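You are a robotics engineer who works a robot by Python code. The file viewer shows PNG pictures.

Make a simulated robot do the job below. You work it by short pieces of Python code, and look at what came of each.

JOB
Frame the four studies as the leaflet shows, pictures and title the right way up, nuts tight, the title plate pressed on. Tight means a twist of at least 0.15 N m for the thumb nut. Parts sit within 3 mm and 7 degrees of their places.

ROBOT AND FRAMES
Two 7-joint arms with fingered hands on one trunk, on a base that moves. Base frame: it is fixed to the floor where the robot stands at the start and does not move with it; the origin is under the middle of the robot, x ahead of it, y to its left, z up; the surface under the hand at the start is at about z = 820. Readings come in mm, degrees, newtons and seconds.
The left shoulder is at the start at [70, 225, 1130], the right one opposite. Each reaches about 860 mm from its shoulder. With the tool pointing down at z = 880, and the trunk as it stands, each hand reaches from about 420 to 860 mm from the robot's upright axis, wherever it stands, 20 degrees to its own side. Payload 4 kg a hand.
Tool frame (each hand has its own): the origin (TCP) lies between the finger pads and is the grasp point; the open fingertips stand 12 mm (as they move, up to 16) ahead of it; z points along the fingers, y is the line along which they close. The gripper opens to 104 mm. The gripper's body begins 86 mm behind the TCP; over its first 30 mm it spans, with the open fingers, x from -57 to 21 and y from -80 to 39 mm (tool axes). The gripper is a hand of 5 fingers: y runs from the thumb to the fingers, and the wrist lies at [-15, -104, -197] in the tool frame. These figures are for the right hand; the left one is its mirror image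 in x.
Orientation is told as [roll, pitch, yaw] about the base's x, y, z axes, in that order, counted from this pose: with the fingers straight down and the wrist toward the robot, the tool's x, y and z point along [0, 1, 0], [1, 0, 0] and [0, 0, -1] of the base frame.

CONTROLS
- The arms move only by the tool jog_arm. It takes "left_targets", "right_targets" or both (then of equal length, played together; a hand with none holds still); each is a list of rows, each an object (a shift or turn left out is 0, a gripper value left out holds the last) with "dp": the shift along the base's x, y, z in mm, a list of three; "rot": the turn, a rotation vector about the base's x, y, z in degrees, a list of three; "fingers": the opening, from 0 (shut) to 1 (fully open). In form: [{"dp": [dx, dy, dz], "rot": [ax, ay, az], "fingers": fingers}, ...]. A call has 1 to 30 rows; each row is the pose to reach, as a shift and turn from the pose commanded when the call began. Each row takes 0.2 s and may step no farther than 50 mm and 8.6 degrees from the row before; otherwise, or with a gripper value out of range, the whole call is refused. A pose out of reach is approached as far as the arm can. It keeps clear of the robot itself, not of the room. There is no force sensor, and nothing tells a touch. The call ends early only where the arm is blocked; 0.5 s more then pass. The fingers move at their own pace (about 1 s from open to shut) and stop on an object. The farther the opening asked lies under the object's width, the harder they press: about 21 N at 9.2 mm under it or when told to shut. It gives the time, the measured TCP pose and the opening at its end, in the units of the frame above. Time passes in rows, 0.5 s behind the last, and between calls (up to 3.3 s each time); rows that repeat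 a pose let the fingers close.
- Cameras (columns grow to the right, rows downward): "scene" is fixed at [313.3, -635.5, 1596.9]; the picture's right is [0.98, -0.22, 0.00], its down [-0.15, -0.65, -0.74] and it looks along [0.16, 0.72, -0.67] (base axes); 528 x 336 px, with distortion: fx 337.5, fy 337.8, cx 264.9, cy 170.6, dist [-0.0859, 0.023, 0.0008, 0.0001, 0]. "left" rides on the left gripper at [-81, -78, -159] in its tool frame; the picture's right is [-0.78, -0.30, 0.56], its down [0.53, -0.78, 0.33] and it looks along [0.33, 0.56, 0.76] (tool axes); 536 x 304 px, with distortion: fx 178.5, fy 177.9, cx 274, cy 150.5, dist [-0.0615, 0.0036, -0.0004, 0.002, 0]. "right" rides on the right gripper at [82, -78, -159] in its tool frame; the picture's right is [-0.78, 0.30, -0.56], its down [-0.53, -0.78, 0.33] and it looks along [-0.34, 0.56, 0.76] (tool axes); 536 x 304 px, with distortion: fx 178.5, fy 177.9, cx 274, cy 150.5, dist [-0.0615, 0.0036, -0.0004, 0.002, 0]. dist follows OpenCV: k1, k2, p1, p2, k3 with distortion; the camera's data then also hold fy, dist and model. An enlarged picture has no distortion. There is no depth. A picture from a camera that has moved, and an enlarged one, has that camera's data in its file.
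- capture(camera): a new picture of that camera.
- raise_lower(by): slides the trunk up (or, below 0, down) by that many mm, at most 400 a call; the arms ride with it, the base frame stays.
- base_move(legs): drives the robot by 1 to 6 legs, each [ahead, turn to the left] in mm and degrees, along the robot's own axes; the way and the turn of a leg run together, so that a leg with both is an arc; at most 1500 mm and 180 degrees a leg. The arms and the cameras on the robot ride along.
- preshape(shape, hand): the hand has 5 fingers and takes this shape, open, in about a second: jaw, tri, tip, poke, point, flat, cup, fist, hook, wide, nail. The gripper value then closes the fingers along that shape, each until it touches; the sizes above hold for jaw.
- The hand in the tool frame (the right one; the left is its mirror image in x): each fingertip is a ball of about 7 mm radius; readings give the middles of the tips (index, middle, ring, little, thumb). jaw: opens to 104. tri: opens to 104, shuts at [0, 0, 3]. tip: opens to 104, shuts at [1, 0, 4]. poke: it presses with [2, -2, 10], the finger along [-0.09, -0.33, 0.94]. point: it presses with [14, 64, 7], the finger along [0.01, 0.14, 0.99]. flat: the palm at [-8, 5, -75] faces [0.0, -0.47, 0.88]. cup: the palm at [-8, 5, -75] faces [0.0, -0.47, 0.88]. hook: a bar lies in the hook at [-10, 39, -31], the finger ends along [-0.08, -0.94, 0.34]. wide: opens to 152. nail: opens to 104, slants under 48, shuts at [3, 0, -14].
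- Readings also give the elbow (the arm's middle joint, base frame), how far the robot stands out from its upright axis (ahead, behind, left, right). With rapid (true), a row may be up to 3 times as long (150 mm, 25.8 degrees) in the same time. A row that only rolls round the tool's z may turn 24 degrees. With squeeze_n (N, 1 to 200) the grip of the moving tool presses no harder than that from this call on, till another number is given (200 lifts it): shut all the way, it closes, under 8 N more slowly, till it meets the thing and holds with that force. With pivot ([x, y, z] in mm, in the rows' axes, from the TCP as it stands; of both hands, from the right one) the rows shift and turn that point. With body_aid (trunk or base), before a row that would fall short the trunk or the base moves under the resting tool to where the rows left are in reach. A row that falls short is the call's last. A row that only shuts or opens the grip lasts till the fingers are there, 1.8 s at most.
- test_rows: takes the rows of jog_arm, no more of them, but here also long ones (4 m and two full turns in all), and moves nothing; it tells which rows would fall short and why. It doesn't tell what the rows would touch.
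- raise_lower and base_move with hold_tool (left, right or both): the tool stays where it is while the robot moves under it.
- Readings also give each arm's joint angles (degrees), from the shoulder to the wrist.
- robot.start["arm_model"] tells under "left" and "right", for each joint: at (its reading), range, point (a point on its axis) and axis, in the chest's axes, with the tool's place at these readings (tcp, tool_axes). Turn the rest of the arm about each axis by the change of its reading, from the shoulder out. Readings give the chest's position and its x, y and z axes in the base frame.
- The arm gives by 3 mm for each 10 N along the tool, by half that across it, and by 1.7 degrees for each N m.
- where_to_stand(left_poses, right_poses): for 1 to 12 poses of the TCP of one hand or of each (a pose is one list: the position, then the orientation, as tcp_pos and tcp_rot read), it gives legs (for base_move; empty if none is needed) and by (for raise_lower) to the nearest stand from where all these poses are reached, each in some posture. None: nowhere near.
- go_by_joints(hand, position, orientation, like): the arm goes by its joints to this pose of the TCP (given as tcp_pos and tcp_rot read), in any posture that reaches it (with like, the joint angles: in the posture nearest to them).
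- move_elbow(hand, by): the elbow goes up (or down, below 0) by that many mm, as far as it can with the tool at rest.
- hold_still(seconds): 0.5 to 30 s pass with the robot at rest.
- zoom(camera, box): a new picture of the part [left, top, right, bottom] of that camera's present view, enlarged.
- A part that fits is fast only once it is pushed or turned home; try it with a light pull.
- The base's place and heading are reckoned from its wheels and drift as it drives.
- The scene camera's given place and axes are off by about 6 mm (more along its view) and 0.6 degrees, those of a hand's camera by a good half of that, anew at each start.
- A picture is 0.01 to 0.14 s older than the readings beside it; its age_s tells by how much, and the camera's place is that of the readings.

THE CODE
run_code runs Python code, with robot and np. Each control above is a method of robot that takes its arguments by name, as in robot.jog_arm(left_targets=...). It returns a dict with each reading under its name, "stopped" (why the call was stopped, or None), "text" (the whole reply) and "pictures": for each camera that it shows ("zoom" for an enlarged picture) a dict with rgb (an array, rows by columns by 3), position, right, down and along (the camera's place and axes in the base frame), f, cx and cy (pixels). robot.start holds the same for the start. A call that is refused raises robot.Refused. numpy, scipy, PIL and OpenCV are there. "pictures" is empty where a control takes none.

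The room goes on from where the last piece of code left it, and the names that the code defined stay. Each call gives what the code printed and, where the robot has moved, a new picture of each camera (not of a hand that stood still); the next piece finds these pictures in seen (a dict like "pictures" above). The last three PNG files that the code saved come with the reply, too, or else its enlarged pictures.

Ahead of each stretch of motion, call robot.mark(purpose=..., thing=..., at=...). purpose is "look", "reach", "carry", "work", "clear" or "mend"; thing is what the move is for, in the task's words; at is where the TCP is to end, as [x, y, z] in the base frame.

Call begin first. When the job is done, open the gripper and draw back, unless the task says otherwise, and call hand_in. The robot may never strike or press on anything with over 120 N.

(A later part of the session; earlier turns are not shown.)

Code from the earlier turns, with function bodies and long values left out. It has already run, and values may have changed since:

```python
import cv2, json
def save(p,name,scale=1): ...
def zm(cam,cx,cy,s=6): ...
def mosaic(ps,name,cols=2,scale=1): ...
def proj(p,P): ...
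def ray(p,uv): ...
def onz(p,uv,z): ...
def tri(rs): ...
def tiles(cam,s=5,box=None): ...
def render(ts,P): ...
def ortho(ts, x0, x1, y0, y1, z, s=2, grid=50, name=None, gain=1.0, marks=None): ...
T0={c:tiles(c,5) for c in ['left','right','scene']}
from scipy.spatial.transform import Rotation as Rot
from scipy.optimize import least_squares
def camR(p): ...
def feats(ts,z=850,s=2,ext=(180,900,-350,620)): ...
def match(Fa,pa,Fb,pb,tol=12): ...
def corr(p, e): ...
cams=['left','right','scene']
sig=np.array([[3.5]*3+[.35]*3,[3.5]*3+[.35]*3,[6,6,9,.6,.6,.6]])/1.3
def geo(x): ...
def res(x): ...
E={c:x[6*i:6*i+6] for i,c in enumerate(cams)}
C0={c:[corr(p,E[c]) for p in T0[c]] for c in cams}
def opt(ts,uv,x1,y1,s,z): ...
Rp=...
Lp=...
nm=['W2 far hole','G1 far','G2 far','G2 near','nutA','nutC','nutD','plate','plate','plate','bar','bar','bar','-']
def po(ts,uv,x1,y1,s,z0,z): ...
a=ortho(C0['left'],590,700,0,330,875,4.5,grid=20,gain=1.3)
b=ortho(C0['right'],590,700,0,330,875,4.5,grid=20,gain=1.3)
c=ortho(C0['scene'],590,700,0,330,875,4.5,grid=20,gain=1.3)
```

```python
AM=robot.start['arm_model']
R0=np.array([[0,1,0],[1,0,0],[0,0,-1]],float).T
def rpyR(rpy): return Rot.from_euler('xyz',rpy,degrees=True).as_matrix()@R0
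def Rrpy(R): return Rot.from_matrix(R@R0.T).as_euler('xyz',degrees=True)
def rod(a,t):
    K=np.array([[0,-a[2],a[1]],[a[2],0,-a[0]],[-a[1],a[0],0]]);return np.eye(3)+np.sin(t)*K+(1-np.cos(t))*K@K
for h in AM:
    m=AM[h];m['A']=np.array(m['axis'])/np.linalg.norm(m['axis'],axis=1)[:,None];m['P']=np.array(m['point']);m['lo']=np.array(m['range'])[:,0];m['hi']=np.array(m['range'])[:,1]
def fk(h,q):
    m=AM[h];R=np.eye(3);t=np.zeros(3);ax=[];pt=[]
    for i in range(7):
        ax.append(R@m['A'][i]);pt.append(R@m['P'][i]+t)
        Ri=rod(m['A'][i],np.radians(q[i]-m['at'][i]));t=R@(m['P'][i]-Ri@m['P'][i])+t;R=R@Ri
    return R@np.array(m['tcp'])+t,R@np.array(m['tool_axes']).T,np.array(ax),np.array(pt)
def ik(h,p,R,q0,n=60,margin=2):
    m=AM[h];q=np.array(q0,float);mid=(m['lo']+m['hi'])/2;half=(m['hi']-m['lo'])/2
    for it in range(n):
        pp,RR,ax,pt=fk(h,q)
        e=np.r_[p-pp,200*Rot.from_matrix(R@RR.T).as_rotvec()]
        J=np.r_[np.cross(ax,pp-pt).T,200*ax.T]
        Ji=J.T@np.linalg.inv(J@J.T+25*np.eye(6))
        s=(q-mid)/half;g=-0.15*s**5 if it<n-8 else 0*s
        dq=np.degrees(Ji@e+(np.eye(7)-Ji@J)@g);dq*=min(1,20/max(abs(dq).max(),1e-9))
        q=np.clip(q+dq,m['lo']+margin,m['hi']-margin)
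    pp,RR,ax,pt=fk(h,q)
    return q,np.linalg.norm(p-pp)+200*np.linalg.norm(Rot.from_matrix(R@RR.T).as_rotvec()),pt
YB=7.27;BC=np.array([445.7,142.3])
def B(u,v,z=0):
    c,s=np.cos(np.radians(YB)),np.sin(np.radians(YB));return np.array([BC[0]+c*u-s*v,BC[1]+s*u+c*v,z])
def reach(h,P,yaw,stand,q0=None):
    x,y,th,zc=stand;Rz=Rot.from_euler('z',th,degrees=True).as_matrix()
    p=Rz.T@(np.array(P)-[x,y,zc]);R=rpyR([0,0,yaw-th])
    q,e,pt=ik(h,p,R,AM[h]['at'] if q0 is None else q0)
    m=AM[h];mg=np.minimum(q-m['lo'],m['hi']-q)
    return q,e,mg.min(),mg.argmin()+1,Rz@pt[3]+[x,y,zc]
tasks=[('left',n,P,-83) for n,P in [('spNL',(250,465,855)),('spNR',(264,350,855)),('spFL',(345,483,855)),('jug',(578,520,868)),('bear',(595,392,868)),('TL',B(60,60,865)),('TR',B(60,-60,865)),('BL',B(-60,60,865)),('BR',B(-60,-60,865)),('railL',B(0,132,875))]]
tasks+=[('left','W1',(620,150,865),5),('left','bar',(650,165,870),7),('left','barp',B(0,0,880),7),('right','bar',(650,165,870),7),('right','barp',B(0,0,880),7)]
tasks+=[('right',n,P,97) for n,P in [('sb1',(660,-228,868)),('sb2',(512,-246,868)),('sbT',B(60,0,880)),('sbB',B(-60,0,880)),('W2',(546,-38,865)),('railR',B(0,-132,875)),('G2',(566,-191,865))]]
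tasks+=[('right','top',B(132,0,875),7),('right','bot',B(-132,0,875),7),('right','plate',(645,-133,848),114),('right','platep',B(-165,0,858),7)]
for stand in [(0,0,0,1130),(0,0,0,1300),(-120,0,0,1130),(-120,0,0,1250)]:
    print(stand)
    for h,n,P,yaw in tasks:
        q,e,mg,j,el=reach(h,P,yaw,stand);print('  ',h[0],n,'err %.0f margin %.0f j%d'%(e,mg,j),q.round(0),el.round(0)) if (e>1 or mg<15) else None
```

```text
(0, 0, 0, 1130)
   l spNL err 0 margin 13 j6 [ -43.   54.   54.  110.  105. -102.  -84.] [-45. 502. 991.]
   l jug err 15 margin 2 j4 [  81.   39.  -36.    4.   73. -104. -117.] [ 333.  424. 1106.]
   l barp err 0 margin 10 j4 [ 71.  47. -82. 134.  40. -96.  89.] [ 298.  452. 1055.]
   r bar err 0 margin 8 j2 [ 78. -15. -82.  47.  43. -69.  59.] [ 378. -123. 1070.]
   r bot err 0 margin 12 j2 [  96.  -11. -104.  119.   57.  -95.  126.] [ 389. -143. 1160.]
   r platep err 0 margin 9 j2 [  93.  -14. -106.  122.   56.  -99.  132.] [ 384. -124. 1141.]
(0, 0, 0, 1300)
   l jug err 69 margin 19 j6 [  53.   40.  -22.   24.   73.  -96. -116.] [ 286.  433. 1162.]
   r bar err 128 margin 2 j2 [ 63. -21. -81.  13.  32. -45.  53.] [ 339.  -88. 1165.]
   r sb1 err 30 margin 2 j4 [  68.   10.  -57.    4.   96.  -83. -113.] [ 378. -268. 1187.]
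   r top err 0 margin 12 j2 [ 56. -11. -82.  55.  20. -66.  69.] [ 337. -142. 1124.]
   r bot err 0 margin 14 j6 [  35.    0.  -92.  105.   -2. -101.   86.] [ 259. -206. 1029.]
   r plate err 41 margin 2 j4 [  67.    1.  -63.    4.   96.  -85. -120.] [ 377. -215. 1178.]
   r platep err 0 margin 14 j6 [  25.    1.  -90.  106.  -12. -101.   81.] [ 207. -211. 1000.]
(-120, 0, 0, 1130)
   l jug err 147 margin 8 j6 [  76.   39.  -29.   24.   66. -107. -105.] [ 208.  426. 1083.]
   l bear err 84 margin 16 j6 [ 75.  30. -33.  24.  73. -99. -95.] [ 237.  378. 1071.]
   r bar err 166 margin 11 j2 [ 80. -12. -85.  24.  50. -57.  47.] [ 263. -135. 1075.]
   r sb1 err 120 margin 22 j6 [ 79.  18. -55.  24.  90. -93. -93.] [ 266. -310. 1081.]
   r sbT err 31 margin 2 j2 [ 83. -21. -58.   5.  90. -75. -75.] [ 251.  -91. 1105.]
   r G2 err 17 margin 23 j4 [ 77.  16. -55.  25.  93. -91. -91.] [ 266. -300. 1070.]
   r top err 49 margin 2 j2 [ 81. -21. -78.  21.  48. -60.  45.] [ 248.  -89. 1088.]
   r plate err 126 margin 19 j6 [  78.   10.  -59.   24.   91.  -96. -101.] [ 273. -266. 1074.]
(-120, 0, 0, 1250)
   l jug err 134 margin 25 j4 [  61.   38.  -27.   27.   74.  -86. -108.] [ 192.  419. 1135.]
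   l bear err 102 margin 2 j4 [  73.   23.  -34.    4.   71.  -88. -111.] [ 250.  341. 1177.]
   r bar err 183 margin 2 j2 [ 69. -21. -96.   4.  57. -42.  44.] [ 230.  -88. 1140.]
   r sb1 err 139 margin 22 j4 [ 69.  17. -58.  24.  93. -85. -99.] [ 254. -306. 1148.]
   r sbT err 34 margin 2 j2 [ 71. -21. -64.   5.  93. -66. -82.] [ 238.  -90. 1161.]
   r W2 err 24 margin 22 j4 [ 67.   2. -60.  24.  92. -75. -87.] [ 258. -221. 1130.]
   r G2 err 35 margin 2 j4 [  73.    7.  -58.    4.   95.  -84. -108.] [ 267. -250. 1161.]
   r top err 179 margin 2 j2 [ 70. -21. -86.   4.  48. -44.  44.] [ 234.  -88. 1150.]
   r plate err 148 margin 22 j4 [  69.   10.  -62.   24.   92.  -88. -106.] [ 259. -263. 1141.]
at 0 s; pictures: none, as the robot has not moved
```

```python
def yawrange(h,P,stand,y0):
    out=[]
    q0,e,mg,j,el=reach(h,P,y0,stand)
    if e>1: return None
    for sg in (-1,1):
        q=q0;y=y0
        while abs(y-y0)<200:
            q2,e,mg,j,el=reach(h,P,y+sg*10,stand,q)
            if e>1 or abs(q2-q).max()>45: break
            q=q2;y+=sg*10
        out.append(y)
    return out
studs={'TL':B(132.5,132.5,886),'TR':B(132.5,-132.5,886),'BL':B(-132.5,132.5,886),'BR':B(-132.5,-132.5,886)}
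for stand in [(0,0,0,1130),(50,0,0,1130),(50,0,0,1200),(50,5,7,1180),(50,5,15,1180),(50,70,7,1180)]:
    print(stand)
    for h,n,P,yaw in tasks:
        q,e,mg,j,el=reach(h,P,yaw,stand);print('  ',h[0],n,'err %.0f margin %.0f j%d'%(e,mg,j),q.round(0),el.round(0)) if (e>1 or mg<10) else None
    for h,y0 in [('left',-30),('right',40)]:
        print('   ',h,{k:yawrange(h,P,stand,y0) for k,P in studs.items()})
print(robot.where_to_stand(left_poses=[list(map(float,P))+[0,0,yaw] for h,n,P,yaw in tasks if h=='left'][:12]))
print(robot.where_to_stand(right_poses=[list(map(float,P))+[0,0,yaw] for h,n,P,yaw in tasks if h=='right'][1:13]))
```

```text
(0, 0, 0, 1130)
   l jug err 15 margin 2 j4 [  81.   39.  -36.    4.   73. -104. -117.] [ 333.  424. 1106.]
   l barp err 0 margin 10 j4 [ 71.  47. -82. 134.  40. -96.  89.] [ 298.  452. 1055.]
   r bar err 0 margin 8 j2 [ 78. -15. -82.  47.  43. -69.  59.] [ 378. -123. 1070.]
   r platep err 0 margin 9 j2 [  93.  -14. -106.  122.   56.  -99.  132.] [ 384. -124. 1141.]
    left {'TL': [-150, 130], 'TR': [-140, 100], 'BL': None, 'BR': [-230, 40]}
    right {'TL': None, 'TR': [-90, 130], 'BL': [40, 150], 'BR': None}
(50, 0, 0, 1130)
   l spNL err 0 margin 9 j6 [ -49.   47.   62.  115.  105. -106.  -87.] [-36. 477. 984.]
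   l spNR err 0 margin 9 j4 [-45.  44.  51. 135. 102. -97. -69.] [-31. 467. 963.]
   l BL err 0 margin 8 j4 [ 15.  66. -22. 136.  90. -71. -33.] [ 175.  524. 1001.]
   l barp err 12 margin 2 j4 [  74.   48.  -88.  142.   40. -100.   98.] [ 348.  455. 1066.]
   r bot err 0 margin 5 j2 [  99.  -18. -104.  123.   62.  -98.  136.] [ 425. -106. 1172.]
   r platep err 6 margin 2 j2 [  93.  -21. -106.  125.   59. -104.  140.] [ 421.  -89. 1139.]
    left {'TL': [-210, 120], 'TR': [-170, 110], 'BL': None, 'BR': None}
    right {'TL': [40, 80], 'TR': [-110, 170], 'BL': None, 'BR': None}
(50, 0, 0, 1200)
   l barp err 0 margin 6 j4 [  39.   44.  -66.  138.   17. -101.   80.] [ 281.  442. 1010.]
   r bot err 0 margin 8 j6 [  75.  -14. -109.  119.   40. -107.  126.] [ 423. -128. 1111.]
   r platep err 0 margin 2 j6 [  68.  -16. -112.  120.   35. -113.  128.] [ 406. -118. 1074.]
    left {'TL': [-200, 110], 'TR': [-190, 110], 'BL': None, 'BR': None}
    right {'TL': None, 'TR': [-110, 170], 'BL': [40, 150], 'BR': None}
(50, 5, 7, 1180)
   l barp err 0 margin 9 j4 [  56.   38.  -80.  135.   26. -100.   85.] [ 297.  449. 1030.]
   r platep err 0 margin 5 j6 [  80.  -15. -113.  125.   48. -110.  142.] [ 438.  -68. 1116.]
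    left {'TL': [-200, 120], 'TR': [-160, 110], 'BL': None, 'BR': [-230, 30]}
    right {'TL': [10, 110], 'TR': [-100, 200], 'BL': [30, 170], 'BR': None}
(50, 5, 15, 1180)
   l jug err 20 margin 2 j4 [  78.   22.  -42.    4.   78.  -99. -118.] [ 326.  429. 1130.]
   r bot err 0 margin 9 j6 [  88.   -8. -112.  129.   55. -106.  147.] [ 472.  -48. 1163.]
   r platep err 0 margin 5 j6 [  82.  -12. -114.  129.   53. -110.  152.] [ 456.  -27. 1130.]
    left {'TL': [-170, 130], 'TR': [-130, 70], 'BL': None, 'BR': [-230, 40]}
    right {'TL': [-20, 130], 'TR': [-90, 230], 'BL': [20, 200], 'BR': None}
(50, 70, 7, 1180)
   l spNR err 0 margin 6 j4 [-33.  57.  17. 138.  89. -77. -60.] [ -21.  571. 1025.]
   r bot err 0 margin 7 j4 [  86.   -4. -114.  137.   48. -107.  143.] [ 466.  -65. 1150.]
   r platep err 0 margin 3 j6 [  80.   -8. -117.  137.   45. -112.  148.] [ 454.  -41. 1115.]
    left {'TL': [-210, 110], 'TR': [-140, 70], 'BL': None, 'BR': [-230, 20]}
    right {'TL': [-30, 130], 'TR': [-100, 220], 'BL': [10, 210], 'BR': None}
{'stopped': None, 'text': 'legs: [[0.0, 45.0], [212.1, 0.0], [0.0, -45.0]]\nby: 200.0', 'legs': [[0.0, 45.0], [212.1, 0.0], [0.0, -45.0]], 'by': 200.0, 'pictures': {}}
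{'stopped': None, 'text': 'legs: [[150.0, 0.0], [0.0, 15.0]]\nby: 200.0', 'legs': [[150.0, 0.0], [0.0, 15.0]], 'by': 200.0, 'pictures': {}}
at 0 s; pictures: scene
```

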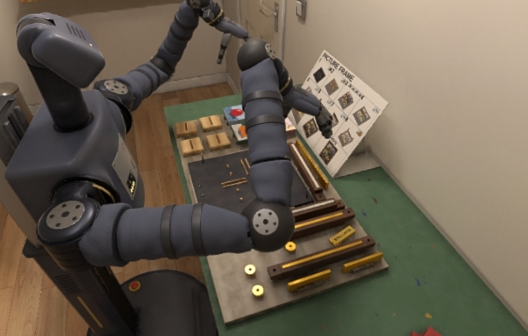

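```python
S=dict(robot.start)
def cur(h): return np.array(S[h+'_tcp_pos'],float),rpyR(S[h+'_tcp_rot'])
def trow(h,poses):
    p0,Rc=cur(h);rows=[]
    for P,rpy in poses:
        rows.append({'dp':(np.array(P,float)-p0).tolist(),'rot':np.degrees(Rot.from_matrix(rpyR(rpy)@Rc.T).as_rotvec()).tolist()})
    return robot.test_rows(**{h+'_targets':rows})
for h,n,P,yaw in tasks:
    r=trow(h,[(np.array(P)+[0,0,80],[0,0,yaw]),(P,[0,0,yaw])]);print(h,n,r['text'].replace('\n',' | ')[:400])
```

```text
left spNL every row is in reach | left fingertips at the last pose, as now bent (base frame): [[252.0, 406.0, 853.0], [269.0, 407.0, 852.0], [286.0, 408.0, 856.0], [300.0, 413.0, 875.0], [244.0, 523.0, 854.0]]
left spNR every row is in reach | left fingertips at the last pose, as now bent (base frame): [[266.0, 291.0, 853.0], [283.0, 292.0, 852.0], [300.0, 293.0, 856.0], [314.0, 298.0, 875.0], [258.0, 408.0, 854.0]]
left spFL every row is in reach | left fingertips at the last pose, as now bent (base frame): [[347.0, 424.0, 853.0], [364.0, 425.0, 852.0], [381.0, 426.0, 856.0], [395.0, 431.0, 875.0], [339.0, 541.0, 854.0]]
left jug left hand would fall short: row 1, 2 (row 1: the arm is stretched; short by 7.0 mm and 2.0 degrees; no clear posture reaches the last pose from here; it does with the base 100.0 mm ahead and 0.0 to the left; it does with the tool turned by [24.0, -19.0, 0.0] degrees about the base axes; with body_aid the robot looks for a place from which the rows are in reach) | left fingertips at the last pose, 
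left bear every row is in reach | left fingertips at the last pose, as now bent (base frame): [[597.0, 333.0, 866.0], [614.0, 334.0, 865.0], [631.0, 335.0, 869.0], [645.0, 340.0, 888.0], [589.0, 450.0, 867.0]]
left TL every row is in reach | left fingertips at the last pose, as now bent (base frame): [[499.0, 151.0, 863.0], [516.0, 152.0, 862.0], [533.0, 153.0, 866.0], [548.0, 157.0, 885.0], [491.0, 267.0, 864.0]]
left TR every row is in reach | left fingertips at the last pose, as now bent (base frame): [[514.0, 32.0, 863.0], [531.0, 33.0, 862.0], [548.0, 34.0, 866.0], [563.0, 38.0, 885.0], [506.0, 148.0, 864.0]]
left BL every row is in reach | left fingertips at the last pose, as now bent (base frame): [[380.0, 135.0, 863.0], [397.0, 136.0, 862.0], [414.0, 137.0, 866.0], [429.0, 142.0, 885.0], [372.0, 252.0, 864.0]]
left BR every row is in reach | left fingertips at the last pose, as now bent (base frame): [[395.0, 16.0, 863.0], [412.0, 17.0, 862.0], [429.0, 18.0, 866.0], [444.0, 23.0, 885.0], [387.0, 133.0, 864.0]]
left railL every row is in reach | left fingertips at the last pose, as now bent (base frame): [[431.0, 214.0, 873.0], [448.0, 215.0, 872.0], [465.0, 216.0, 876.0], [479.0, 221.0, 895.0], [423.0, 331.0, 874.0]]
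left W1 every row is in reach | left fingertips at the last pose, as now bent (base frame): [[679.0, 148.0, 863.0], [678.0, 165.0, 862.0], [678.0, 182.0, 866.0], [674.0, 197.0, 885.0], [562.0, 144.0, 864.0]]
left bar every row is in reach | left fingertips at the last pose, as now bent (base frame): [[709.0, 165.0, 868.0], [708.0, 182.0, 867.0], [707.0, 199.0, 871.0], [702.0, 214.0, 890.0], [592.0, 157.0, 869.0]]
left barp every row is in reach | left fingertips at the last pose, as now bent (base frame): [[505.0, 143.0, 878.0], [504.0, 160.0, 877.0], [503.0, 177.0, 881.0], [498.0, 191.0, 900.0], [388.0, 135.0, 879.0]]
right bar every row is in reach | right fingertips at the last pose, as now bent (base frame): [[707.0, 179.0, 868.0], [710.0, 162.0, 867.0], [712.0, 145.0, 871.0], [712.0, 130.0, 890.0], [591.0, 158.0, 868.0]]
right barp every row is in reach | right fingertips at the last pose, as now bent (base frame): [[502.0, 156.0, 878.0], [505.0, 139.0, 877.0], [507.0, 122.0, 881.0], [507.0, 107.0, 900.0], [387.0, 136.0, 878.0]]
right sb1 every row is in reach | right fingertips at the last pose, as now bent (base frame): [[647.0, -171.0, 866.0], [664.0, -168.0, 865.0], [680.0, -166.0, 869.0], [696.0, -166.0, 888.0], [667.0, -286.0, 866.0]]
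right sb2 every row is in reach | right fingertips at the last pose, as now bent (base frame): [[499.0, -189.0, 866.0], [516.0, -186.0, 865.0], [532.0, -184.0, 869.0], [548.0, -184.0, 888.0], [519.0, -304.0, 866.0]]
right sbT every row is in reach | right fingertips at the last pose, as now bent (base frame): [[492.0, 207.0, 878.0], [509.0, 210.0, 877.0], [526.0, 212.0, 881.0], [541.0, 212.0, 900.0], [512.0, 92.0, 878.0]]
right sbB every row is in reach | right fingertips at the last pose, as now bent (base frame): [[373.0, 192.0, 878.0], [390.0, 195.0, 877.0], [407.0, 197.0, 881.0], [422.0, 197.0, 900.0], [393.0, 77.0, 878.0]]
right W2 every row is in reach | right fingertips at the last pose, as now bent (base frame): [[533.0, 19.0, 863.0], [550.0, 22.0, 862.0], [566.0, 24.0, 866.0], [582.0, 24.0, 885.0], [553.0, -96.0, 863.0]]
right railR every row is in reach | right fingertips at the last pose, as now bent (base frame): [[449.0, 69.0, 873.0], [466.0, 72.0, 872.0], [483.0, 74.0, 876.0], [498.0, 74.0, 895.0], [469.0, -47.0, 873.0]]
right G2 every row is in reach | right fingertips at the last pose, as now bent (base frame): [[553.0, -134.0, 863.0], [570.0, -131.0, 862.0], [586.0, -129.0, 866.0], [602.0, -129.0, 885.0], [573.0, -249.0, 863.0]]
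right top every row is in reach | right fingertips at the last pose, as now bent (base frame): [[633.0, 173.0, 873.0], [636.0, 156.0, 872.0], [638.0, 139.0, 876.0], [638.0, 124.0, 895.0], [518.0, 152.0, 873.0]]
right bot every row is in reach | right fingertips at the last pose, as now bent (base frame): [[371.0, 139.0, 873.0], [375.0, 122.0, 872.0], [377.0, 105.0, 876.0], [376.0, 90.0, 895.0], [256.0, 119.0, 873.0]]
right plate every row is in reach | right fingertips at the last pose, as now bent (base frame): [[616.0, -82.0, 846.0], [631.0, -74.0, 845.0], [646.0, -67.0, 849.0], [661.0, -63.0, 868.0], [669.0, -186.0, 846.0]]
right platep right hand would fall short: row 1, 2 (row 1: the arm would meet the robot's body; short by 3.0 mm and 0.0 degrees; the last pose is in reach with the trunk moved by 150.0 mm; with body_aid the robot looks for a place from which the rows are in reach) | right fingertips at the last pose, as now bent (base frame): [[339.0, 135.0, 856.0], [342.0, 118.0, 855.0], [344.0, 101.0, 859.0], [344.0, 86.0, 8
at 0 s; pictures: scene
```

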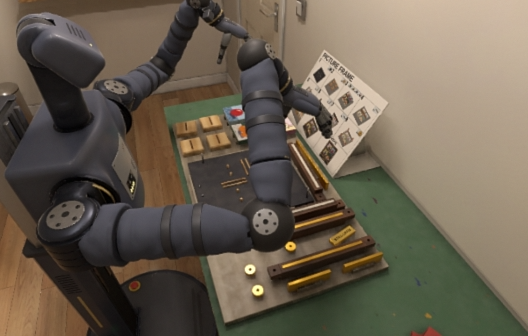

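```python
CMD={h:cur(h) for h in ('left','right')}
GR={'left':1.0,'right':1.0}
def upd(r):
    for k,v in r.items():
        if k not in('pictures',): S[k]=v
def status(h):
    print(h,'t',S['t'],'pos',S[h+'_tcp_pos'],'rot',S[h+'_tcp_rot'],'w',S[h+'_grip_width'],'| cmd',CMD[h][0].round(1),Rrpy(CMD[h][1]).round(1),'| q',S[h+'_joint angles'],'chest',S['chest position'][2],'stopped',S['stopped'])
def asR(o): 
    if np.isscalar(o): return rpyR([0,0,o])
    o=np.array(o,float);return o if o.shape==(3,3) else rpyR(o)
def plan(h,wps,blend=25,v=45,w=8.0,vend=12,v0=18,acc=14):
    # wps: list of (pos, ori or None, fingers or None[, speed mm/row]); gives absolute rows
    p,R=CMD[h];f=GR[h];D=[(p,R,f,v)]
    for wp in wps:
        p2=np.array(wp[0],float);R2=R if wp[1] is None else asR(wp[1]);f2=f if len(wp)<3 or wp[2] is None else wp[2];sp=wp[3] if len(wp)>3 else v
        rv=Rot.from_matrix(R2@R.T).as_rotvec()
        L=max(np.linalg.norm(p2-p),np.degrees(np.linalg.norm(rv))*v/w,1e-3);n=max(1,int(np.ceil(L/0.5)))
        for k in range(1,n+1):
            s=k/n;D.append((p+(p2-p)*s,Rot.from_rotvec(rv*s).as_matrix()@R,f+(f2-f)*s,sp))
        p,R,f=p2,R2,f2
    P=np.array([d[0] for d in D]);n=len(P)
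    if blend and len(wps)>1:
        Q=P.copy();cs=np.vstack([np.zeros(3),np.cumsum(P,0)])
        for i in range(n):
            k=int(min(blend*2,i//2,(n-1-i)//2));Q[i]=(cs[i+k+1]-cs[i-k])/(2*k+1)
        P=Q
    V=np.array([d[3] for d in D],float);s=np.arange(n)*0.5
    V=np.minimum(V,np.sqrt(v0**2+2*acc*s));V[-1]=min(V[-1],vend)
    for i in range(n-2,-1,-1): V[i]=min(V[i],np.sqrt(V[i+1]**2+acc))
    T=np.r_[0,np.cumsum(0.5/V[1:])];N=max(1,int(np.ceil(T[-1]-1e-6)))
    idx=[min(n-1,int(np.searchsorted(T,T[-1]*k/N-1e-9))) for k in range(1,N+1)];idx[-1]=n-1
    return [(P[i],D[i][1],D[i][2]) for i in idx]
def relrows(h,rows):
    p0,Rc=CMD[h]
    return [{'dp':[float(a) for a in p-p0],'rot':[float(a) for a in np.degrees(Rot.from_matrix(R@Rc.T).as_rotvec())],'fingers':float(np.clip(f,0,1))} for p,R,f in rows]
def play(rowsd,quiet=False,**kw):
    n=max(len(r) for r in rowsd.values())
    rowsd={h:list(r)+[r[-1]]*(n-len(r)) for h,r in rowsd.items()}
    for i in range(0,n,30):
        r=robot.jog_arm(**{h+'_targets':relrows(h,rw[i:i+30]) for h,rw in rowsd.items()},**kw);upd(r)
        for h,rw in rowsd.items():
            last=rw[i:i+30][-1];CMD[h]=(np.array(last[0]),last[1]);GR[h]=last[2]
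        if r['stopped']:
            print('STOPPED',r['text'][:600])
            for h in rowsd: CMD[h]=cur(h)
            break
    if not quiet:
        for h in rowsd: status(h)
    return r
def go(h,wps,test=True,jog={},**kw):
    rows=plan(h,wps,**kw)
    if test:
        t=robot.test_rows(**{h+'_targets':relrows(h,rows[:30])})['text']
        if 'every row is in reach' not in t: print('TEST',t[:500]);return None
    return play({h:rows},**jog)
def grip(h,f,**kw):
    return play({h:[(CMD[h][0],CMD[h][1],f)]},**kw)
def mark(pur,thing,at): robot.mark(purpose=pur,thing=thing,at=[float(a) for a in at])
VIEWS=[dict(cam=c,ts=T0[c],S=dict(robot.start),epoch=0) for c in cams]
mark('reach','spacer block',[361,362,856])
r=go('left',[((361,362,925),-82.8,0.9)])
print(S['left_fingertips'],S['left_elbow'],S['right_tcp_pos'],S['right_tcp_rot'])
```

```text
left t 2.9 pos [361.1, 362.7, 926.3] rot [0.0, -0.2, -83.0] w 92.9 | cmd [361. 362. 925.] [  0.    0.  -82.8] | q [-1.7, 65.0, 19.4, 114.4, 106.7, -97.1, -57.3] chest 1129.9 stopped None
[[-5.0, 53.7, 3.7], [11.3, 54.6, 3.6], [27.2, 54.6, -0.1], [42.4, 53.8, -17.2], [0.0, -54.5, 3.0]] [88.1, 526.1, 995.2] [531.8, -19.1, 1132.9] [0.0, 0.1, 0.0]
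at 3 s; pictures: scene, left
```

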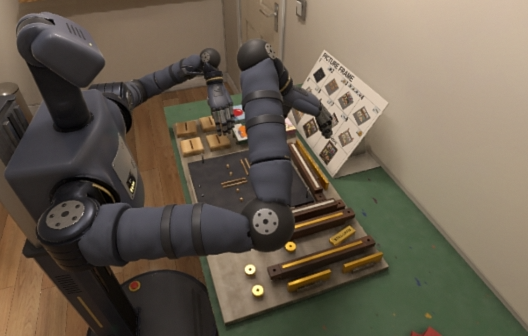

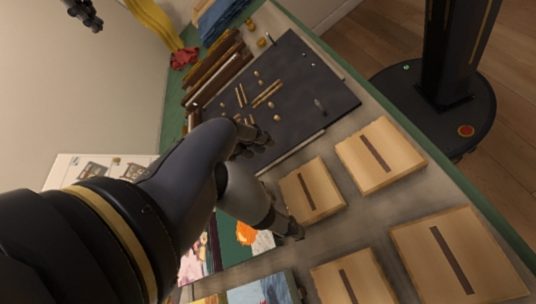

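```python
def view(cam,s=3,box=None,keep=True):
    v=dict(cam=cam,ts=tiles(cam,s,box),S=dict(S),epoch=EPOCH)
    if keep: VIEWS.append(v)
    return v
EPOCH=0
def cv_(v): return [corr(p,E[v['cam']]) for p in v['ts']]
v=view('left',4)
ortho(cv_(v),200,640,-30,560,859,2.7,grid=20,name='a.png',gain=1.3)
p=zm('scene',220,110,6);save(p,'b.png',1.6)
p=v['ts'][0];Rt=cur('left')[1];print(Rt.T@(p['position']-cur('left')[0]),(Rt.T@camR(p)).round(4))
for h in ('left','right'):
    p=T0[h][0];Rt=rpyR(robot.start[h+'_tcp_rot']);print(Rt.T@(p['position']-robot.start[h+'_tcp_pos']),(Rt.T@camR(p)).round(4))
```

```text
[ -81.28929526  -77.5353397  -158.67161553] [[-0.7759  0.5336  0.3365]
 [-0.2937 -0.7776  0.5559]
 [ 0.5583  0.3326  0.7601]]
[ -81.08739081  -77.12073934 -159.70740939] [[-0.7772  0.5349  0.3315]
 [-0.2961 -0.7757  0.5574]
 [ 0.5553  0.335   0.7612]]
[  81.          -78.77791125 -159.1627491 ] [[-0.7761 -0.5347 -0.3342]
 [ 0.2948 -0.7762  0.5573]
 [-0.5574  0.334   0.7601]]
at 3 s; pictures: a.png, b.png
```

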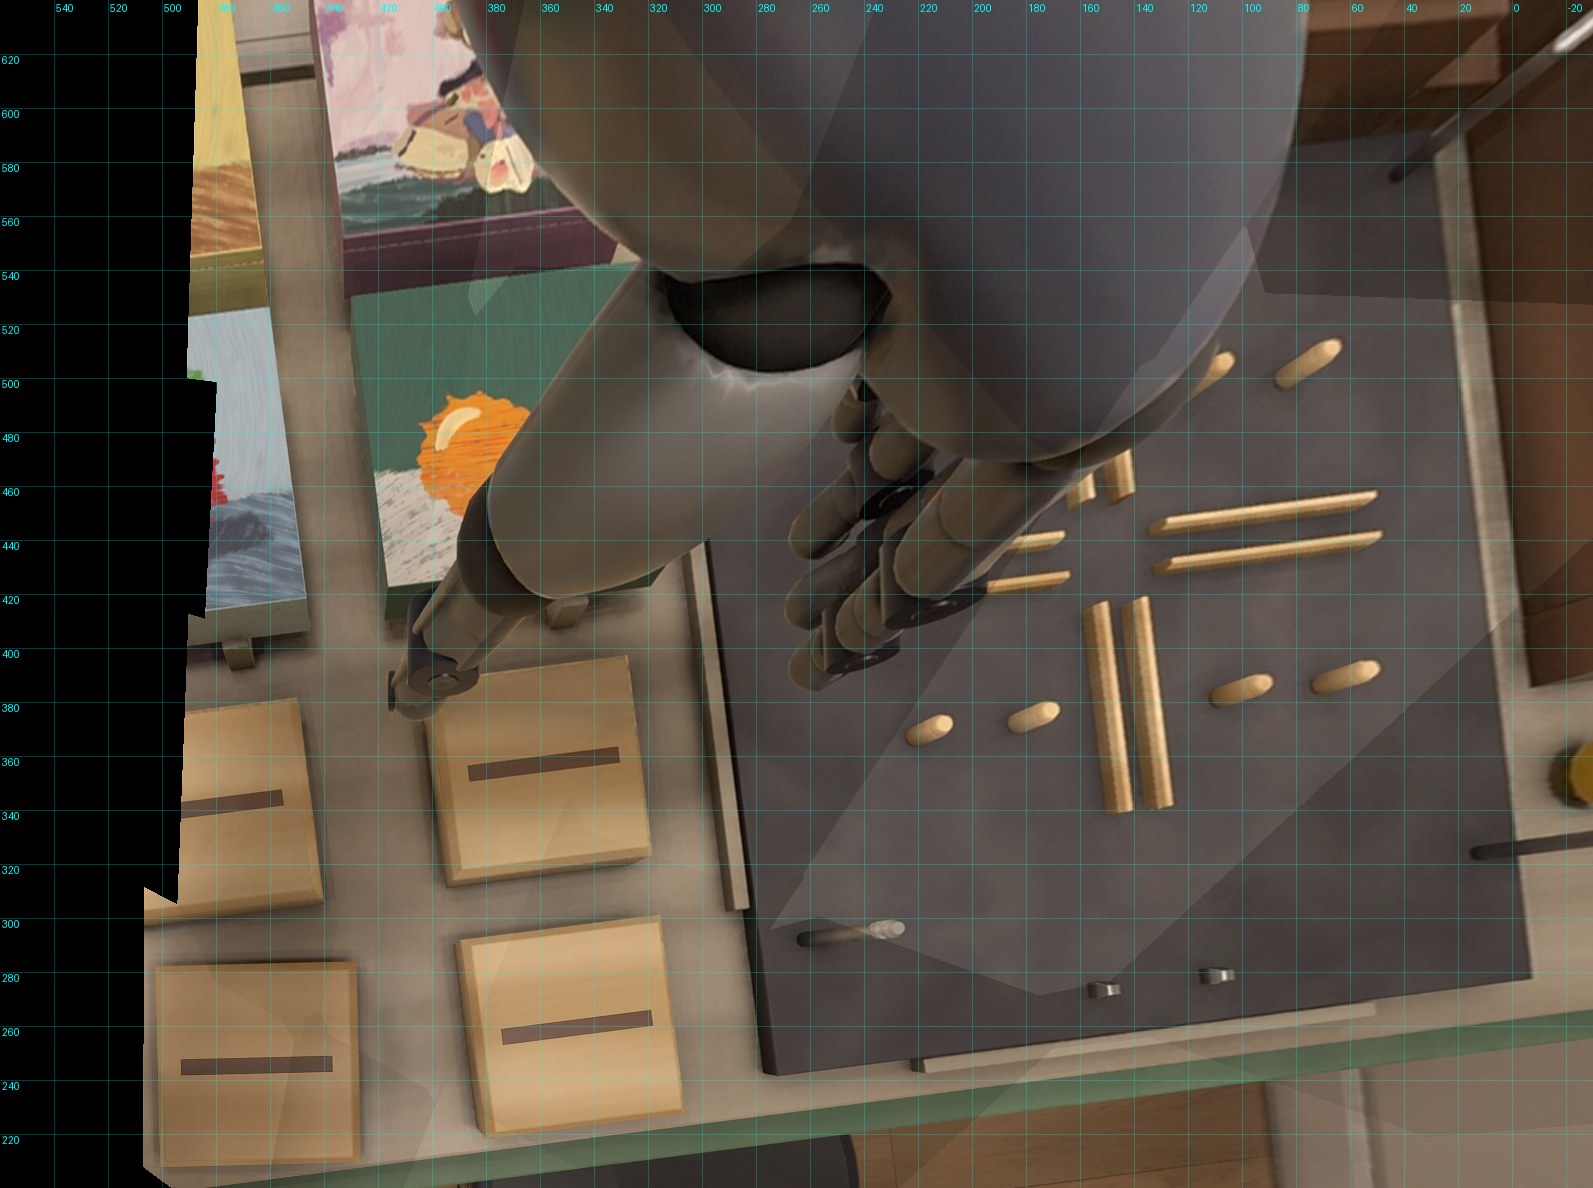

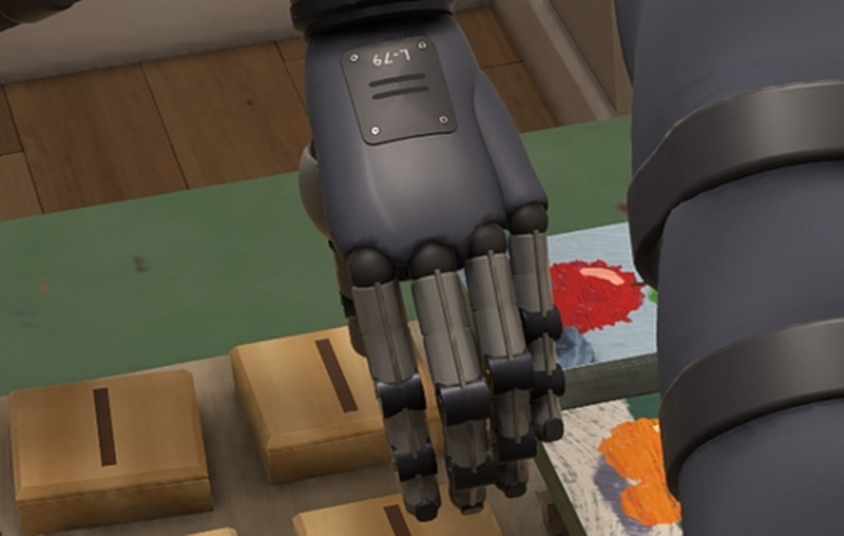

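```python
from scipy import ndimage as ndi
def circ(r,n=32,c=(0,0)):
    a=np.arange(n)*2*np.pi/n;N=np.c_[np.cos(a),np.sin(a)];return N*r+c,N
def rect(lx,ly,step=1.5,inset=0.7,sides='+x-x+y-y'):
    P=[];N=[]
    for sg,nm in((1,'+'),(-1,'-')):
        if nm+'x' in sides:
            for t in np.linspace(-ly/2+inset,ly/2-inset,max(8,int(ly/step))): P.append((sg*lx/2,t));N.append((sg,0))
        if nm+'y' in sides:
            for t in np.linspace(-lx/2+inset,lx/2-inset,max(8,int(lx/step))): P.append((t,sg*ly/2));N.append((0,sg))
    return np.array(P),np.array(N,float)
def R2(a): a=np.radians(a);return np.array([[np.cos(a),-np.sin(a)],[np.sin(a),np.cos(a)]])
def near_tiles(ts,P,pad):
    out=[]
    for p in ts:
        uv,z=proj(p,P);H,W=p['rgb'].shape[:2];m=pad*p['f']/max(z,1)*1.5
        if z>0 and -m<uv[0]<W+m and -m<uv[1]<H+m: out.append(p)
    return out
def fit2d(ts,shape,pose,z,pol,search=5,rot=True,scale=False,s=8,sm=0.25,dbg=None,asearch=0):
    P,N=shape;x,y,th=pose;rad=np.linalg.norm(P,axis=1).max()+search+3
    s=min(s,700/rad)
    g=np.arange(-rad,rad,1/s);X,Y=np.meshgrid(x+g,y+g,indexing='ij')
    tt=near_tiles(ts,np.array([x,y,z]),rad*1.42)
    if not tt: return None
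    im=render(tt,np.stack([X,Y,np.full_like(X,z)],-1))
    val=ndi.minimum_filter(im.sum(-1),int(s*1.2)+1)>0
    L=np.log(im.astype(np.float32)+12)
    if pol!=0: L=L.mean(-1,keepdims=True)
    Gx=np.stack([ndi.gaussian_filter(L[...,c],sm*s,order=(1,0))*s*val for c in range(L.shape[2])]);Gy=np.stack([ndi.gaussian_filter(L[...,c],sm*s,order=(0,1))*s*val for c in range(L.shape[2])])
    def resp(Q,M,order=1):
        c=[(Q[...,0]-x+rad)*s,(Q[...,1]-y+rad)*s]
        d=np.stack([ndi.map_coordinates(Gx[k],c,order=order)*M[...,0]+ndi.map_coordinates(Gy[k],c,order=order)*M[...,1] for k in range(len(Gx))])
        return -pol*d[0] if pol!=0 else np.sqrt((d**2).mean(0))
    o=np.arange(-search,search+.01,0.3);O=np.stack(np.meshgrid(o,o,indexing='ij'),-1).reshape(-1,1,2);best=None
    for da in (np.arange(-asearch,asearch+.01,0.5) if asearch else [0]):
        Q=P@R2(th+da).T+[x,y];M=N@R2(th+da).T
        sc=np.tanh(resp(Q[None]+O,M[None],0)/0.25).mean(1);k=sc.argmax()
        if best is None or sc[k]>best[0]: best=(sc[k],O[k,0],da)
    p=np.array([x+best[1][0],y+best[1][1],th+best[2],1.0])
    for w in (1.0,0.6,0.5):
        Q=p[3]*P@R2(p[2]).T+p[:2];M=N@R2(p[2]).T;t=np.linspace(-w,w,25)
        r=resp(Q[:,None]+M[:,None]*t[None,:,None],M[:,None]);k=r.argmax(1);mx=r.max(1)
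        ok=(k>0)&(k<24)&(mx>0.04)
        if ok.sum()<6: return None
        kk=np.clip(k,1,23);i=np.arange(len(k));a,b,c=r[i,kk-1],r[i,kk],r[i,kk+1]
        d=t[kk]+(t[1]-t[0])*0.5*(a-c)/np.minimum(a-2*b+c,-1e-9)
        J=np.c_[M,np.radians(1)*(M[:,1]*(Q-p[:2])[:,0]-M[:,0]*(Q-p[:2])[:,1])*rot,((Q-p[:2])*M).sum(1)*scale]
        W=np.sqrt(np.clip(mx,0,0.3))*ok;dp=np.zeros(4)
        for it in range(6):
            e=d-J@dp;w2=W/np.sqrt(1+(e/0.15)**2)
            dp=np.linalg.solve((J*w2[:,None]**2).T@J+1e-4*np.eye(4),(J*w2[:,None]**2).T@np.where(ok,d,0))
        p+=dp
    e=d-J@dp;inl=ok&(abs(e)<0.3)
    if dbg is not None:
        I=np.ascontiguousarray((255*(im/255.)**0.7).astype(np.uint8));Q=p[3]*P@R2(p[2]).T+p[:2]
        for q,k in zip(Q,inl): cv2.circle(I,(int((q[1]-y+rad)*s),int((q[0]-x+rad)*s)),1,(0,255,0) if k else (255,0,0),-1)
        dbg.append(I[::-1,::-1])
    return dict(p=p,inl=inl.mean(),rms=float(np.sqrt(np.mean(e[inl]**2))) if inl.any() else 9,score=best[0])
# landmarks: name -> (shape,pose,z,pol,local points)
LM={}
def addlm(n,shape,pose,z,pol,pts=((0,0),)): LM[n]=dict(shape=shape,pose=np.array(pose,float),z=z,pol=pol,pts=np.array(pts,float))
for u in (1,-1):
    for vv in (79.6,39.8,-39.8,-79.6): addlm('dow%+d%+d'%(u,vv),circ(2.5),[*B(59.7*u,vv)[:2],0],858.8,1)
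for k,P in studs.items(): addlm('stud'+k,circ(2.1),[*P[:2],0],888,1)
for k,P in dict(FL=(345.2,486.4,7.2),FR=(361.2,362.6,7.2),NR=(264.1,350.1,7.3),NL=(251,468.5,1.2)).items(): addlm('sp'+k,rect(5.6,55.5),P,860.8,-1,((0,27.75),(0,-27.75)))
for k,P in dict(W1a=(609.1,280.9,855),W1b=(632.4,16.7,854),W2a=(677.8,-21.2,854),W2b=(415,-54.9,854),G1a=(684.3,-72.3,870.7),G1b=(421.5,-106.3,870.7),G2a=(697.7,-174.9,870.7),G2b=(434.6,-208.2,870.7)).items(): addlm('hole'+k,circ(3.75),[P[0],P[1],0],P[2],-1)
def detect(v,names=None,search=4,thr=0.6,dbg=None,ts=None):
    ts=ts or cv_(v);v.setdefault('obs',{});out={}
    for n,l in LM.items():
        if names is not None and not any(n.startswith(a) for a in names): continue
        d=[] if dbg is not None else None
        f=fit2d(ts,l['shape'],l['pose'],l['z'],l['pol'],search,rot=len(l['pts'])>1,scale=True,dbg=d)
        if f is None or f['inl']<thr or abs(f['p'][3]-1)>(0.15 if len(l['pts'])==1 else 0.04): continue
        p=f['p'];out[n]=(np.round(p[:2]-l['pose'][:2],1).tolist(),round(p[3],3),round(f['inl'],2))
        for i,q in enumerate(l['pts']):
            X=np.r_[p[3]*R2(p[2])@q+p[:2],l['z']];dd=camR(ts[0]).T@(X-ts[0]['position'])
            v['obs'][n+'.%d'%i]=dd/np.linalg.norm(dd)
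        if d: dbg.append(cv2.resize(d[0],(110,110),interpolation=cv2.INTER_AREA))
    return out
dbg=[]
for v in VIEWS:
    v['obs']={};print(v['cam'],detect(v,search=8 if v is VIEWS[3] else 3,dbg=dbg))
    dbg+= [np.zeros((110,110,3),np.uint8)]*((-len(dbg))%12)
mosaic(dbg,'a.png',12)
```

```text
left {'studTL': ([0.3, 0.0], np.float64(0.957), np.float64(1.0)), 'studTR': ([0.0, 0.2], np.float64(0.962), np.float64(0.88)), 'studBL': ([0.1, -0.2], np.float64(0.999), np.float64(1.0)), 'spFL': ([0.3, -0.1], np.float64(1.009), np.float64(1.0)), 'spFR': ([0.0, 0.0], np.float64(1.007), np.float64(0.99)), 'holeW1a': ([0.2, 0.1], np.float64(0.966), np.float64(1.0)), 'holeW1b': ([-0.1, 0.1], np.float64(0.958), np.float64(0.66)), 'holeW2a': ([0.2, 0.2], np.float64(0.961), np.float64(0.97)), 'holeG1a': ([0.3, 0.1], np.float64(0.947), np.float64(0.97))}
right {'dow+1-39': ([0.1, -0.0], np.float64(1.141), np.float64(0.78)), 'studTL': ([0.2, 0.3], np.float64(0.969), np.float64(1.0)), 'studTR': ([-0.0, -0.1], np.float64(0.992), np.float64(0.91)), 'holeW1a': ([0.1, -0.0], np.float64(1.021), np.float64(1.0)), 'holeW1b': ([-0.2, 0.1], np.float64(0.993), np.float64(1.0)), 'holeW2a': ([0.0, 0.1], np.float64(0.993), np.float64(1.0)), 'holeW2b': ([0.0, 0.2], np.float64(1.036), np.float64(1.0)), 'holeG1a': ([0.2, -0.0], np.float64(0.981), np.float64(1.0)), 'holeG1b': ([0.0, 0.3], np.float64(1.028), np.float64(0.97)), 'holeG2a': ([-0.2, 0.1], np.float64(0.954), np.float64(1.0)), 'holeG2b': ([0.1, -0.5], np.float64(1.0), np.float64(1.0))}
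scene {'studTR': ([0.1, 0.0], np.float64(1.099), np.float64(0.97)), 'studBL': ([0.2, 1.7], np.float64(1.029), np.float64(0.94)), 'spFL': ([0.4, 0.2], np.float64(0.998), np.float64(1.0)), 'spFR': ([-0.0, 0.2], np.float64(0.997), np.float64(1.0)), 'spNR': ([0.1, 0.8], np.float64(0.999), np.float64(1.0)), 'spNL': ([-0.6, 0.7], np.float64(0.994), np.float64(0.99)), 'holeW1b': ([-0.2, 0.3], np.float64(0.935), np.float64(1.0)), 'holeW2a': ([0.1, -0.0], np.float64(0.935), np.float64(1.0)), 'holeG1a': ([0.3, 0.0], np.float64(0.941), np.float64(1.0)), 'holeG2a': ([-0.2, -0.3], np.float64(0.96), np.float64(1.0)), 'holeG2b': ([-0.0, 0.2], np.float64(0.995), np.float64(1.0))}
left {'studBL': ([-4.3, -3.6], np.float64(0.971), np.float64(1.0)), 'spFR': ([-4.7, -3.2], np.float64(1.006), np.float64(1.0)), 'spNR': ([-4.4, -3.0], np.float64(1.004), np.float64(1.0)), 'spNL': ([-5.3, -3.7], np.float64(1.007), np.float64(1.0)), 'holeG2b': ([-3.2, -6.7], np.float64(0.873), np.float64(0.62))}
at 3 s; pictures: a.png
```

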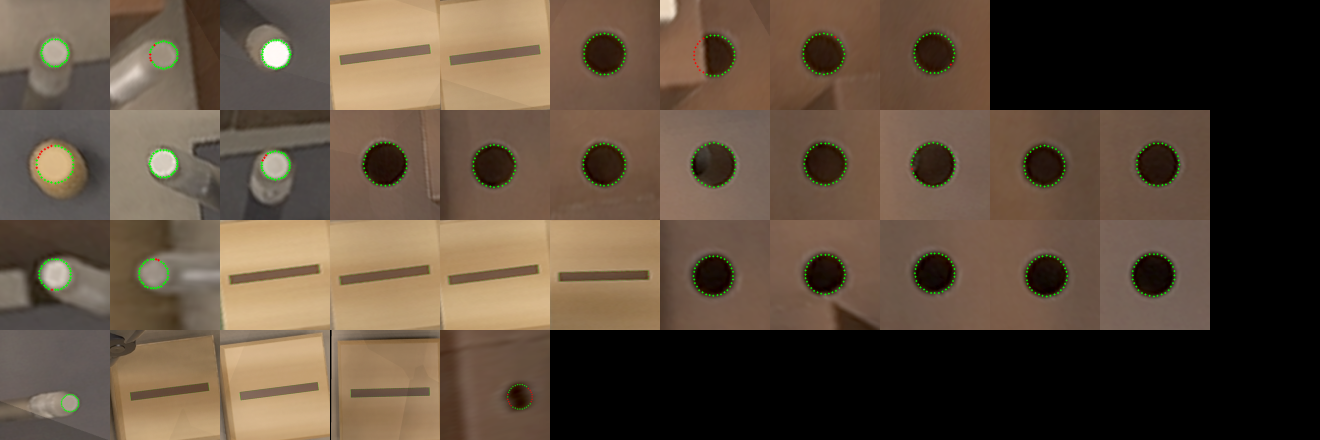

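```python
for n in LM:
    if n.startswith('dow'): LM[n]['shape']=circ(2.8)
VIEWS[3]['obs'].pop('holeG2b.0')
def addsift(i,j,z=874,ext=(380,700,300,600),zr=(870,878),nmax=25,tag='',tol=6,s=2.5):
    va,vb=VIEWS[i],VIEWS[j];ta,tb=cv_(va),cv_(vb)
    ms=match(feats(ta,z,s,ext),ta[0],feats(tb,z,s,ext),tb[0],tol)
    ms=[m for m in ms if zr[0]<m[2][2]<zr[1]]
    if len(ms)<4: return 0
    A=np.array([m[0][:2] for m in ms]);Bb=np.array([m[1][:2] for m in ms])
    H,inl=cv2.findHomography(A,Bb,cv2.RANSAC,0.3)
    if H is None: return 0
    ms=[m for m,k in zip(ms,inl[:,0]) if k];sel=[0];A=np.array([m[0] for m in ms])
    while len(sel)<min(nmax,len(ms)):
        d=np.linalg.norm(A[:,None]-A[sel][None],axis=2).min(1)
        if d.max()<3: break
        sel.append(int(d.argmax()))
    for k in sel:
        n='s%s_%d_%d_%d'%(tag,i,j,k)
        for v,t,X in((va,ta,ms[k][0]),(vb,tb,ms[k][1])):
            d=camR(t[0]).T@(X-t[0]['position']);v['obs'][n]=d/np.linalg.norm(d)
    return len(sel)
print(addsift(0,1,tag='st'),addsift(0,2,tag='st'),addsift(0,3,zr=(862,886),tag='st'))
print(addsift(0,1,z=848,ext=(590,700,-170,-100),zr=(844,852),tag='pl',s=4),addsift(1,2,z=848,ext=(590,700,-170,-100),zr=(844,852),tag='pl',s=4))
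from scipy.sparse import lil_matrix
def BA(sp=0.4,sr=0.08,verbose=True,sa=0.0004):
    vs=[v for v in VIEWS if v.get('obs')];cnt={}
    for v in vs:
        for n in v['obs']: cnt[n]=cnt.get(n,0)+1
    names=[n for n in cnt if cnt[n]>=2];ix={n:i for i,n in enumerate(names)}
    ob=[(k,ix[n],d) for k,v in enumerate(vs) for n,d in v['obs'].items() if n in ix]
    kv=np.array([o[0] for o in ob]);kp=np.array([o[1] for o in ob]);Dd=np.array([o[2] for o in ob])
    e1=np.cross(Dd,[0,1,0]);e1/=np.linalg.norm(e1,axis=1)[:,None];e2=np.cross(Dd,e1)
    O0=np.array([v['ts'][0]['position'] for v in vs]);Rv=np.array([camR(v['ts'][0]) for v in vs]);kc=np.array([cams.index(v['cam']) for v in vs])
    ep=np.array([v['epoch'] if v['cam']!='scene' else 0 for v in vs]);nE=max(ep.max(),EPOCH)
    nv=len(vs);o1=18;o2=o1+3*nE;o3=o2+6*nv
    def poses(x):
        e=x[:18].reshape(3,6)[kc]+x[o2:o3].reshape(nv,6)
        O=O0+np.einsum('nij,nj->ni',Rv,e[:,:3]);R=Rv@Rot.from_rotvec(np.radians(e[:,3:])).as_matrix()
        d=np.vstack([np.zeros(3),x[o1:o2].reshape(nE,3)])[ep];Rz=Rot.from_euler('z',d[:,2:3],degrees=True).as_matrix()
        O=np.einsum('nij,nj->ni',Rz,O-np.r_[BC,0])+np.r_[BC,0]+np.c_[d[:,:2],np.zeros(nv)]
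        return O,Rz@R
    x0=np.r_[np.concatenate([E[c] for c in cams]),np.array([DRIFT.get(k+1,np.zeros(3)) for k in range(nE)]).ravel(),np.zeros(6*nv)]
    O,R=poses(x0)
    X0=np.array([tri([(O[k],R[k]@d) for k,p,d in ob if p==i]+([(np.array(PT[n]),np.array(a)) for a in ([1.,0,0],[0,1.,0])] if n in PT else []))[0] for i,n in enumerate(names)])
    sv=np.array([[sp]*3+[sr]*3 if v['cam']!='scene' else [.01]*3+[.002]*3 for v in vs]).ravel()
    groups=[[ix[n] for n in names if f(n)] for f in LEVEL];groups=[g for g in groups if len(g)>1]
    def res(x,raw=False):
        O,R=poses(x);X=x[o3:].reshape(-1,3)
        d=np.einsum('nji,nj->ni',R[kv],X[kp]-O[kv]);L=np.linalg.norm(d,axis=1);d/=L[:,None]
        r=np.c_[(d*e1).sum(1),(d*e2).sum(1)]
        if raw: return np.linalg.norm(r,axis=1)*L
        r=r/np.sqrt(sa**2+(0.07/L[:,None])**2);r=r/(1+(r**2).sum(1,keepdims=True)/6)**0.25
        return np.r_[r.ravel(),x[:18]/sig.ravel(),x[o1:o2]/np.tile([8,8,1.],nE),x[o2:o3]/sv,np.concatenate([(X[g,2]-X[g,2].mean())/0.3 for g in groups])]
    x0=np.r_[x0,X0.ravel()]
    r=least_squares(res,x0,x_scale='jac',max_nfev=25);x=r.x
    for i,c in enumerate(cams): E[c]=x[6*i:6*i+6]
    for k in range(nE): DRIFT[k+1]=x[o1+3*k:o1+3*k+3]
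    for k,v in enumerate(vs): v['e']=x[o2+6*k:o2+6*k+6]
    for n,X in zip(names,x[o3:].reshape(-1,3)): PT[n]=X
    if verbose:
        C=np.linalg.inv(r.jac.T@r.jac);sd=np.sqrt(np.diag(C));rr=res(x,True)
        for i,c in enumerate(cams): print(c,E[c].round(2),'+-',sd[6*i:6*i+6].round(2))
        print('drift',DRIFT)
        for k,v in enumerate(vs): print(' view',[w is v for w in VIEWS].index(True),v['cam'],'n',(kv==k).sum(),'res %.2f max %.2f'%(np.median(rr[kv==k]),rr[kv==k].max()) if (kv==k).any() else '',v['e'].round(2))
    for n,l in LM.items():
        ks=[n+'.%d'%i for i in range(len(l['pts']))]
        if all(k in ix for k in ks):
            X=np.array([PT[k] for k in ks]);l['pose'][:2]=X.mean(0)[:2];l['z']=X.mean(0)[2]
            if len(ks)==2: d=X[0]-X[1];l['pose'][2]=np.degrees(np.arctan2(d[1],d[0]))-np.degrees(np.arctan2(*(l['pts'][0]-l['pts'][1])[::-1]))
PT={};DRIFT={}
LEVEL=[lambda n:n.startswith('dow'),lambda n:n.startswith('stud'),lambda n:n.startswith('sp'),lambda n:n.startswith('holeW'),lambda n:n.startswith('holeG'),lambda n:n.startswith('sst')]
def cv_(v):
    ts=[corr(p,E[v['cam']]+v.get('e',0)) for p in v['ts']]
    if v['cam']!='scene' and v['epoch'] in DRIFT:
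        d=DRIFT[v['epoch']];Rz=Rot.from_euler('z',d[2],degrees=True).as_matrix()
        for q in ts:
            q['position']=Rz@(q['position']-np.r_[BC,0])+np.r_[BC+d[:2],0]
            for k in('right','down','along'): q[k]=Rz@q[k]
    return ts
for v in VIEWS[:3]: print(detect(v,['dow'],2).keys())
BA()
dbg=[];print(detect(VIEWS[3],search=2.5,dbg=dbg).keys());mosaic(dbg,'a.png',12)
BA()
for n,l in LM.items(): print(n,l['pose'].round(1),round(l['z'],1),n+'.0' in PT)
```

```text
25 25 25
14 24
dict_keys(['dow+1+79', 'dow+1+39', 'dow+1-39', 'dow+1-79', 'dow-1+79', 'dow-1+39', 'dow-1-39'])
dict_keys(['dow+1+79', 'dow+1+39', 'dow+1-79', 'dow-1+79', 'dow-1+39', 'dow-1-39'])
dict_keys(['dow-1+79', 'dow-1+39', 'dow-1-39', 'dow-1-79'])
left [-1.56  5.09  1.97  0.61  0.12 -0.39] +- [1.12 0.86 1.46 0.11 0.09 0.12]
right [-2.22 -0.79 -2.8  -0.35  0.58 -0.54] +- [1.45 1.29 1.55 0.13 0.12 0.13]
scene [-0.76 -4.99  1.27 -0.42  0.11 -0.86] +- [2.7  2.14 3.11 0.08 0.11 0.11]
drift {}
 view 0 left n 107 res 0.06 max 1.28 [-0.05 -0.   -0.25  0.1   0.2  -0.2 ]
 view 1 right n 78 res 0.06 max 1.93 [-0.05 -0.02 -0.06 -0.03  0.05 -0.05]
 view 2 scene n 67 res 0.24 max 3.08 [-0. -0.  0. -0.  0. -0.]
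 view 3 left n 32 res 0.04 max 0.28 [ 0.01  0.11  0.29 -0.05 -0.19  0.17]
dict_keys(['dow+1-39', 'dow+1-79', 'dow-1+79', 'dow-1+39', 'dow-1-39', 'studBL'])
left [-1.19  5.88  1.34  0.73 -0.01 -0.45] +- [1.11 0.83 1.45 0.1  0.08 0.12]
right [-1.87 -0.45 -2.91 -0.28  0.58 -0.51] +- [1.44 1.28 1.55 0.13 0.12 0.13]
scene [-0.72 -3.99  0.41 -0.37  0.12 -0.9 ] +- [2.7  2.15 3.07 0.08 0.11 0.11]
drift {}
 view 0 left n 107 res 0.07 max 1.20 [-0.01  0.01 -0.21  0.08  0.2  -0.17]
 view 1 right n 78 res 0.05 max 1.90 [-0.04 -0.01 -0.06 -0.03  0.05 -0.04]
 view 2 scene n 67 res 0.21 max 2.65 [-0. -0.  0. -0.  0. -0.]
 view 3 left n 37 res 0.05 max 0.29 [-0.01  0.12  0.24 -0.02 -0.2   0.13]
dow+1+79 [495.5 227.1   0. ] 856.8 True
dow+1+39 [500.6 187.4   0. ] 856.9 True
dow+1-39 [511.1 107.6   0. ] 857.0 True
dow+1-79 [516.3  67.7   0. ] 857.2 True
dow-1+79 [376.3 211.6   0. ] 856.6 True
dow-1+39 [381.4 172.    0. ] 856.8 True
dow-1-39 [391.8  92.2   0. ] 857.0 True
dow-1-79 [396.6  55.8   0. ] 858.8 False
studTL [560.9 289.4   0. ] 885.9 True
studTR [596.   24.7   0. ] 886.7 True
studBL [297.1 255.6   0. ] 886.0 True
studBR [331.   -5.9   0. ] 888 False
spFL [344.7 485.5   7.3] 853.8 True
spFR [361.3 360.6   7.3] 854.3 True
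spNR [263.1 347.5   7.4] 853.9 True
spNL [248.8 467.4   1.2] 853.7 True
holeW1a [608.7 279.6   0. ] 855.6 True
holeW1b [633.4  14.2   0. ] 856.0 True
holeW2a [679.5 -23.8   0. ] 856.2 True
holeW2b [415.  -54.9   0. ] 854 False
holeG1a [685.6 -74.5   0. ] 874.8 True
holeG1b [ 421.5 -106.3    0. ] 870.7 False
holeG2a [ 699.2 -177.4    0. ] 875.1 True
holeG2b [ 436.1 -212.1    0. ] 874.9 True
at 3 s; pictures: a.png
```

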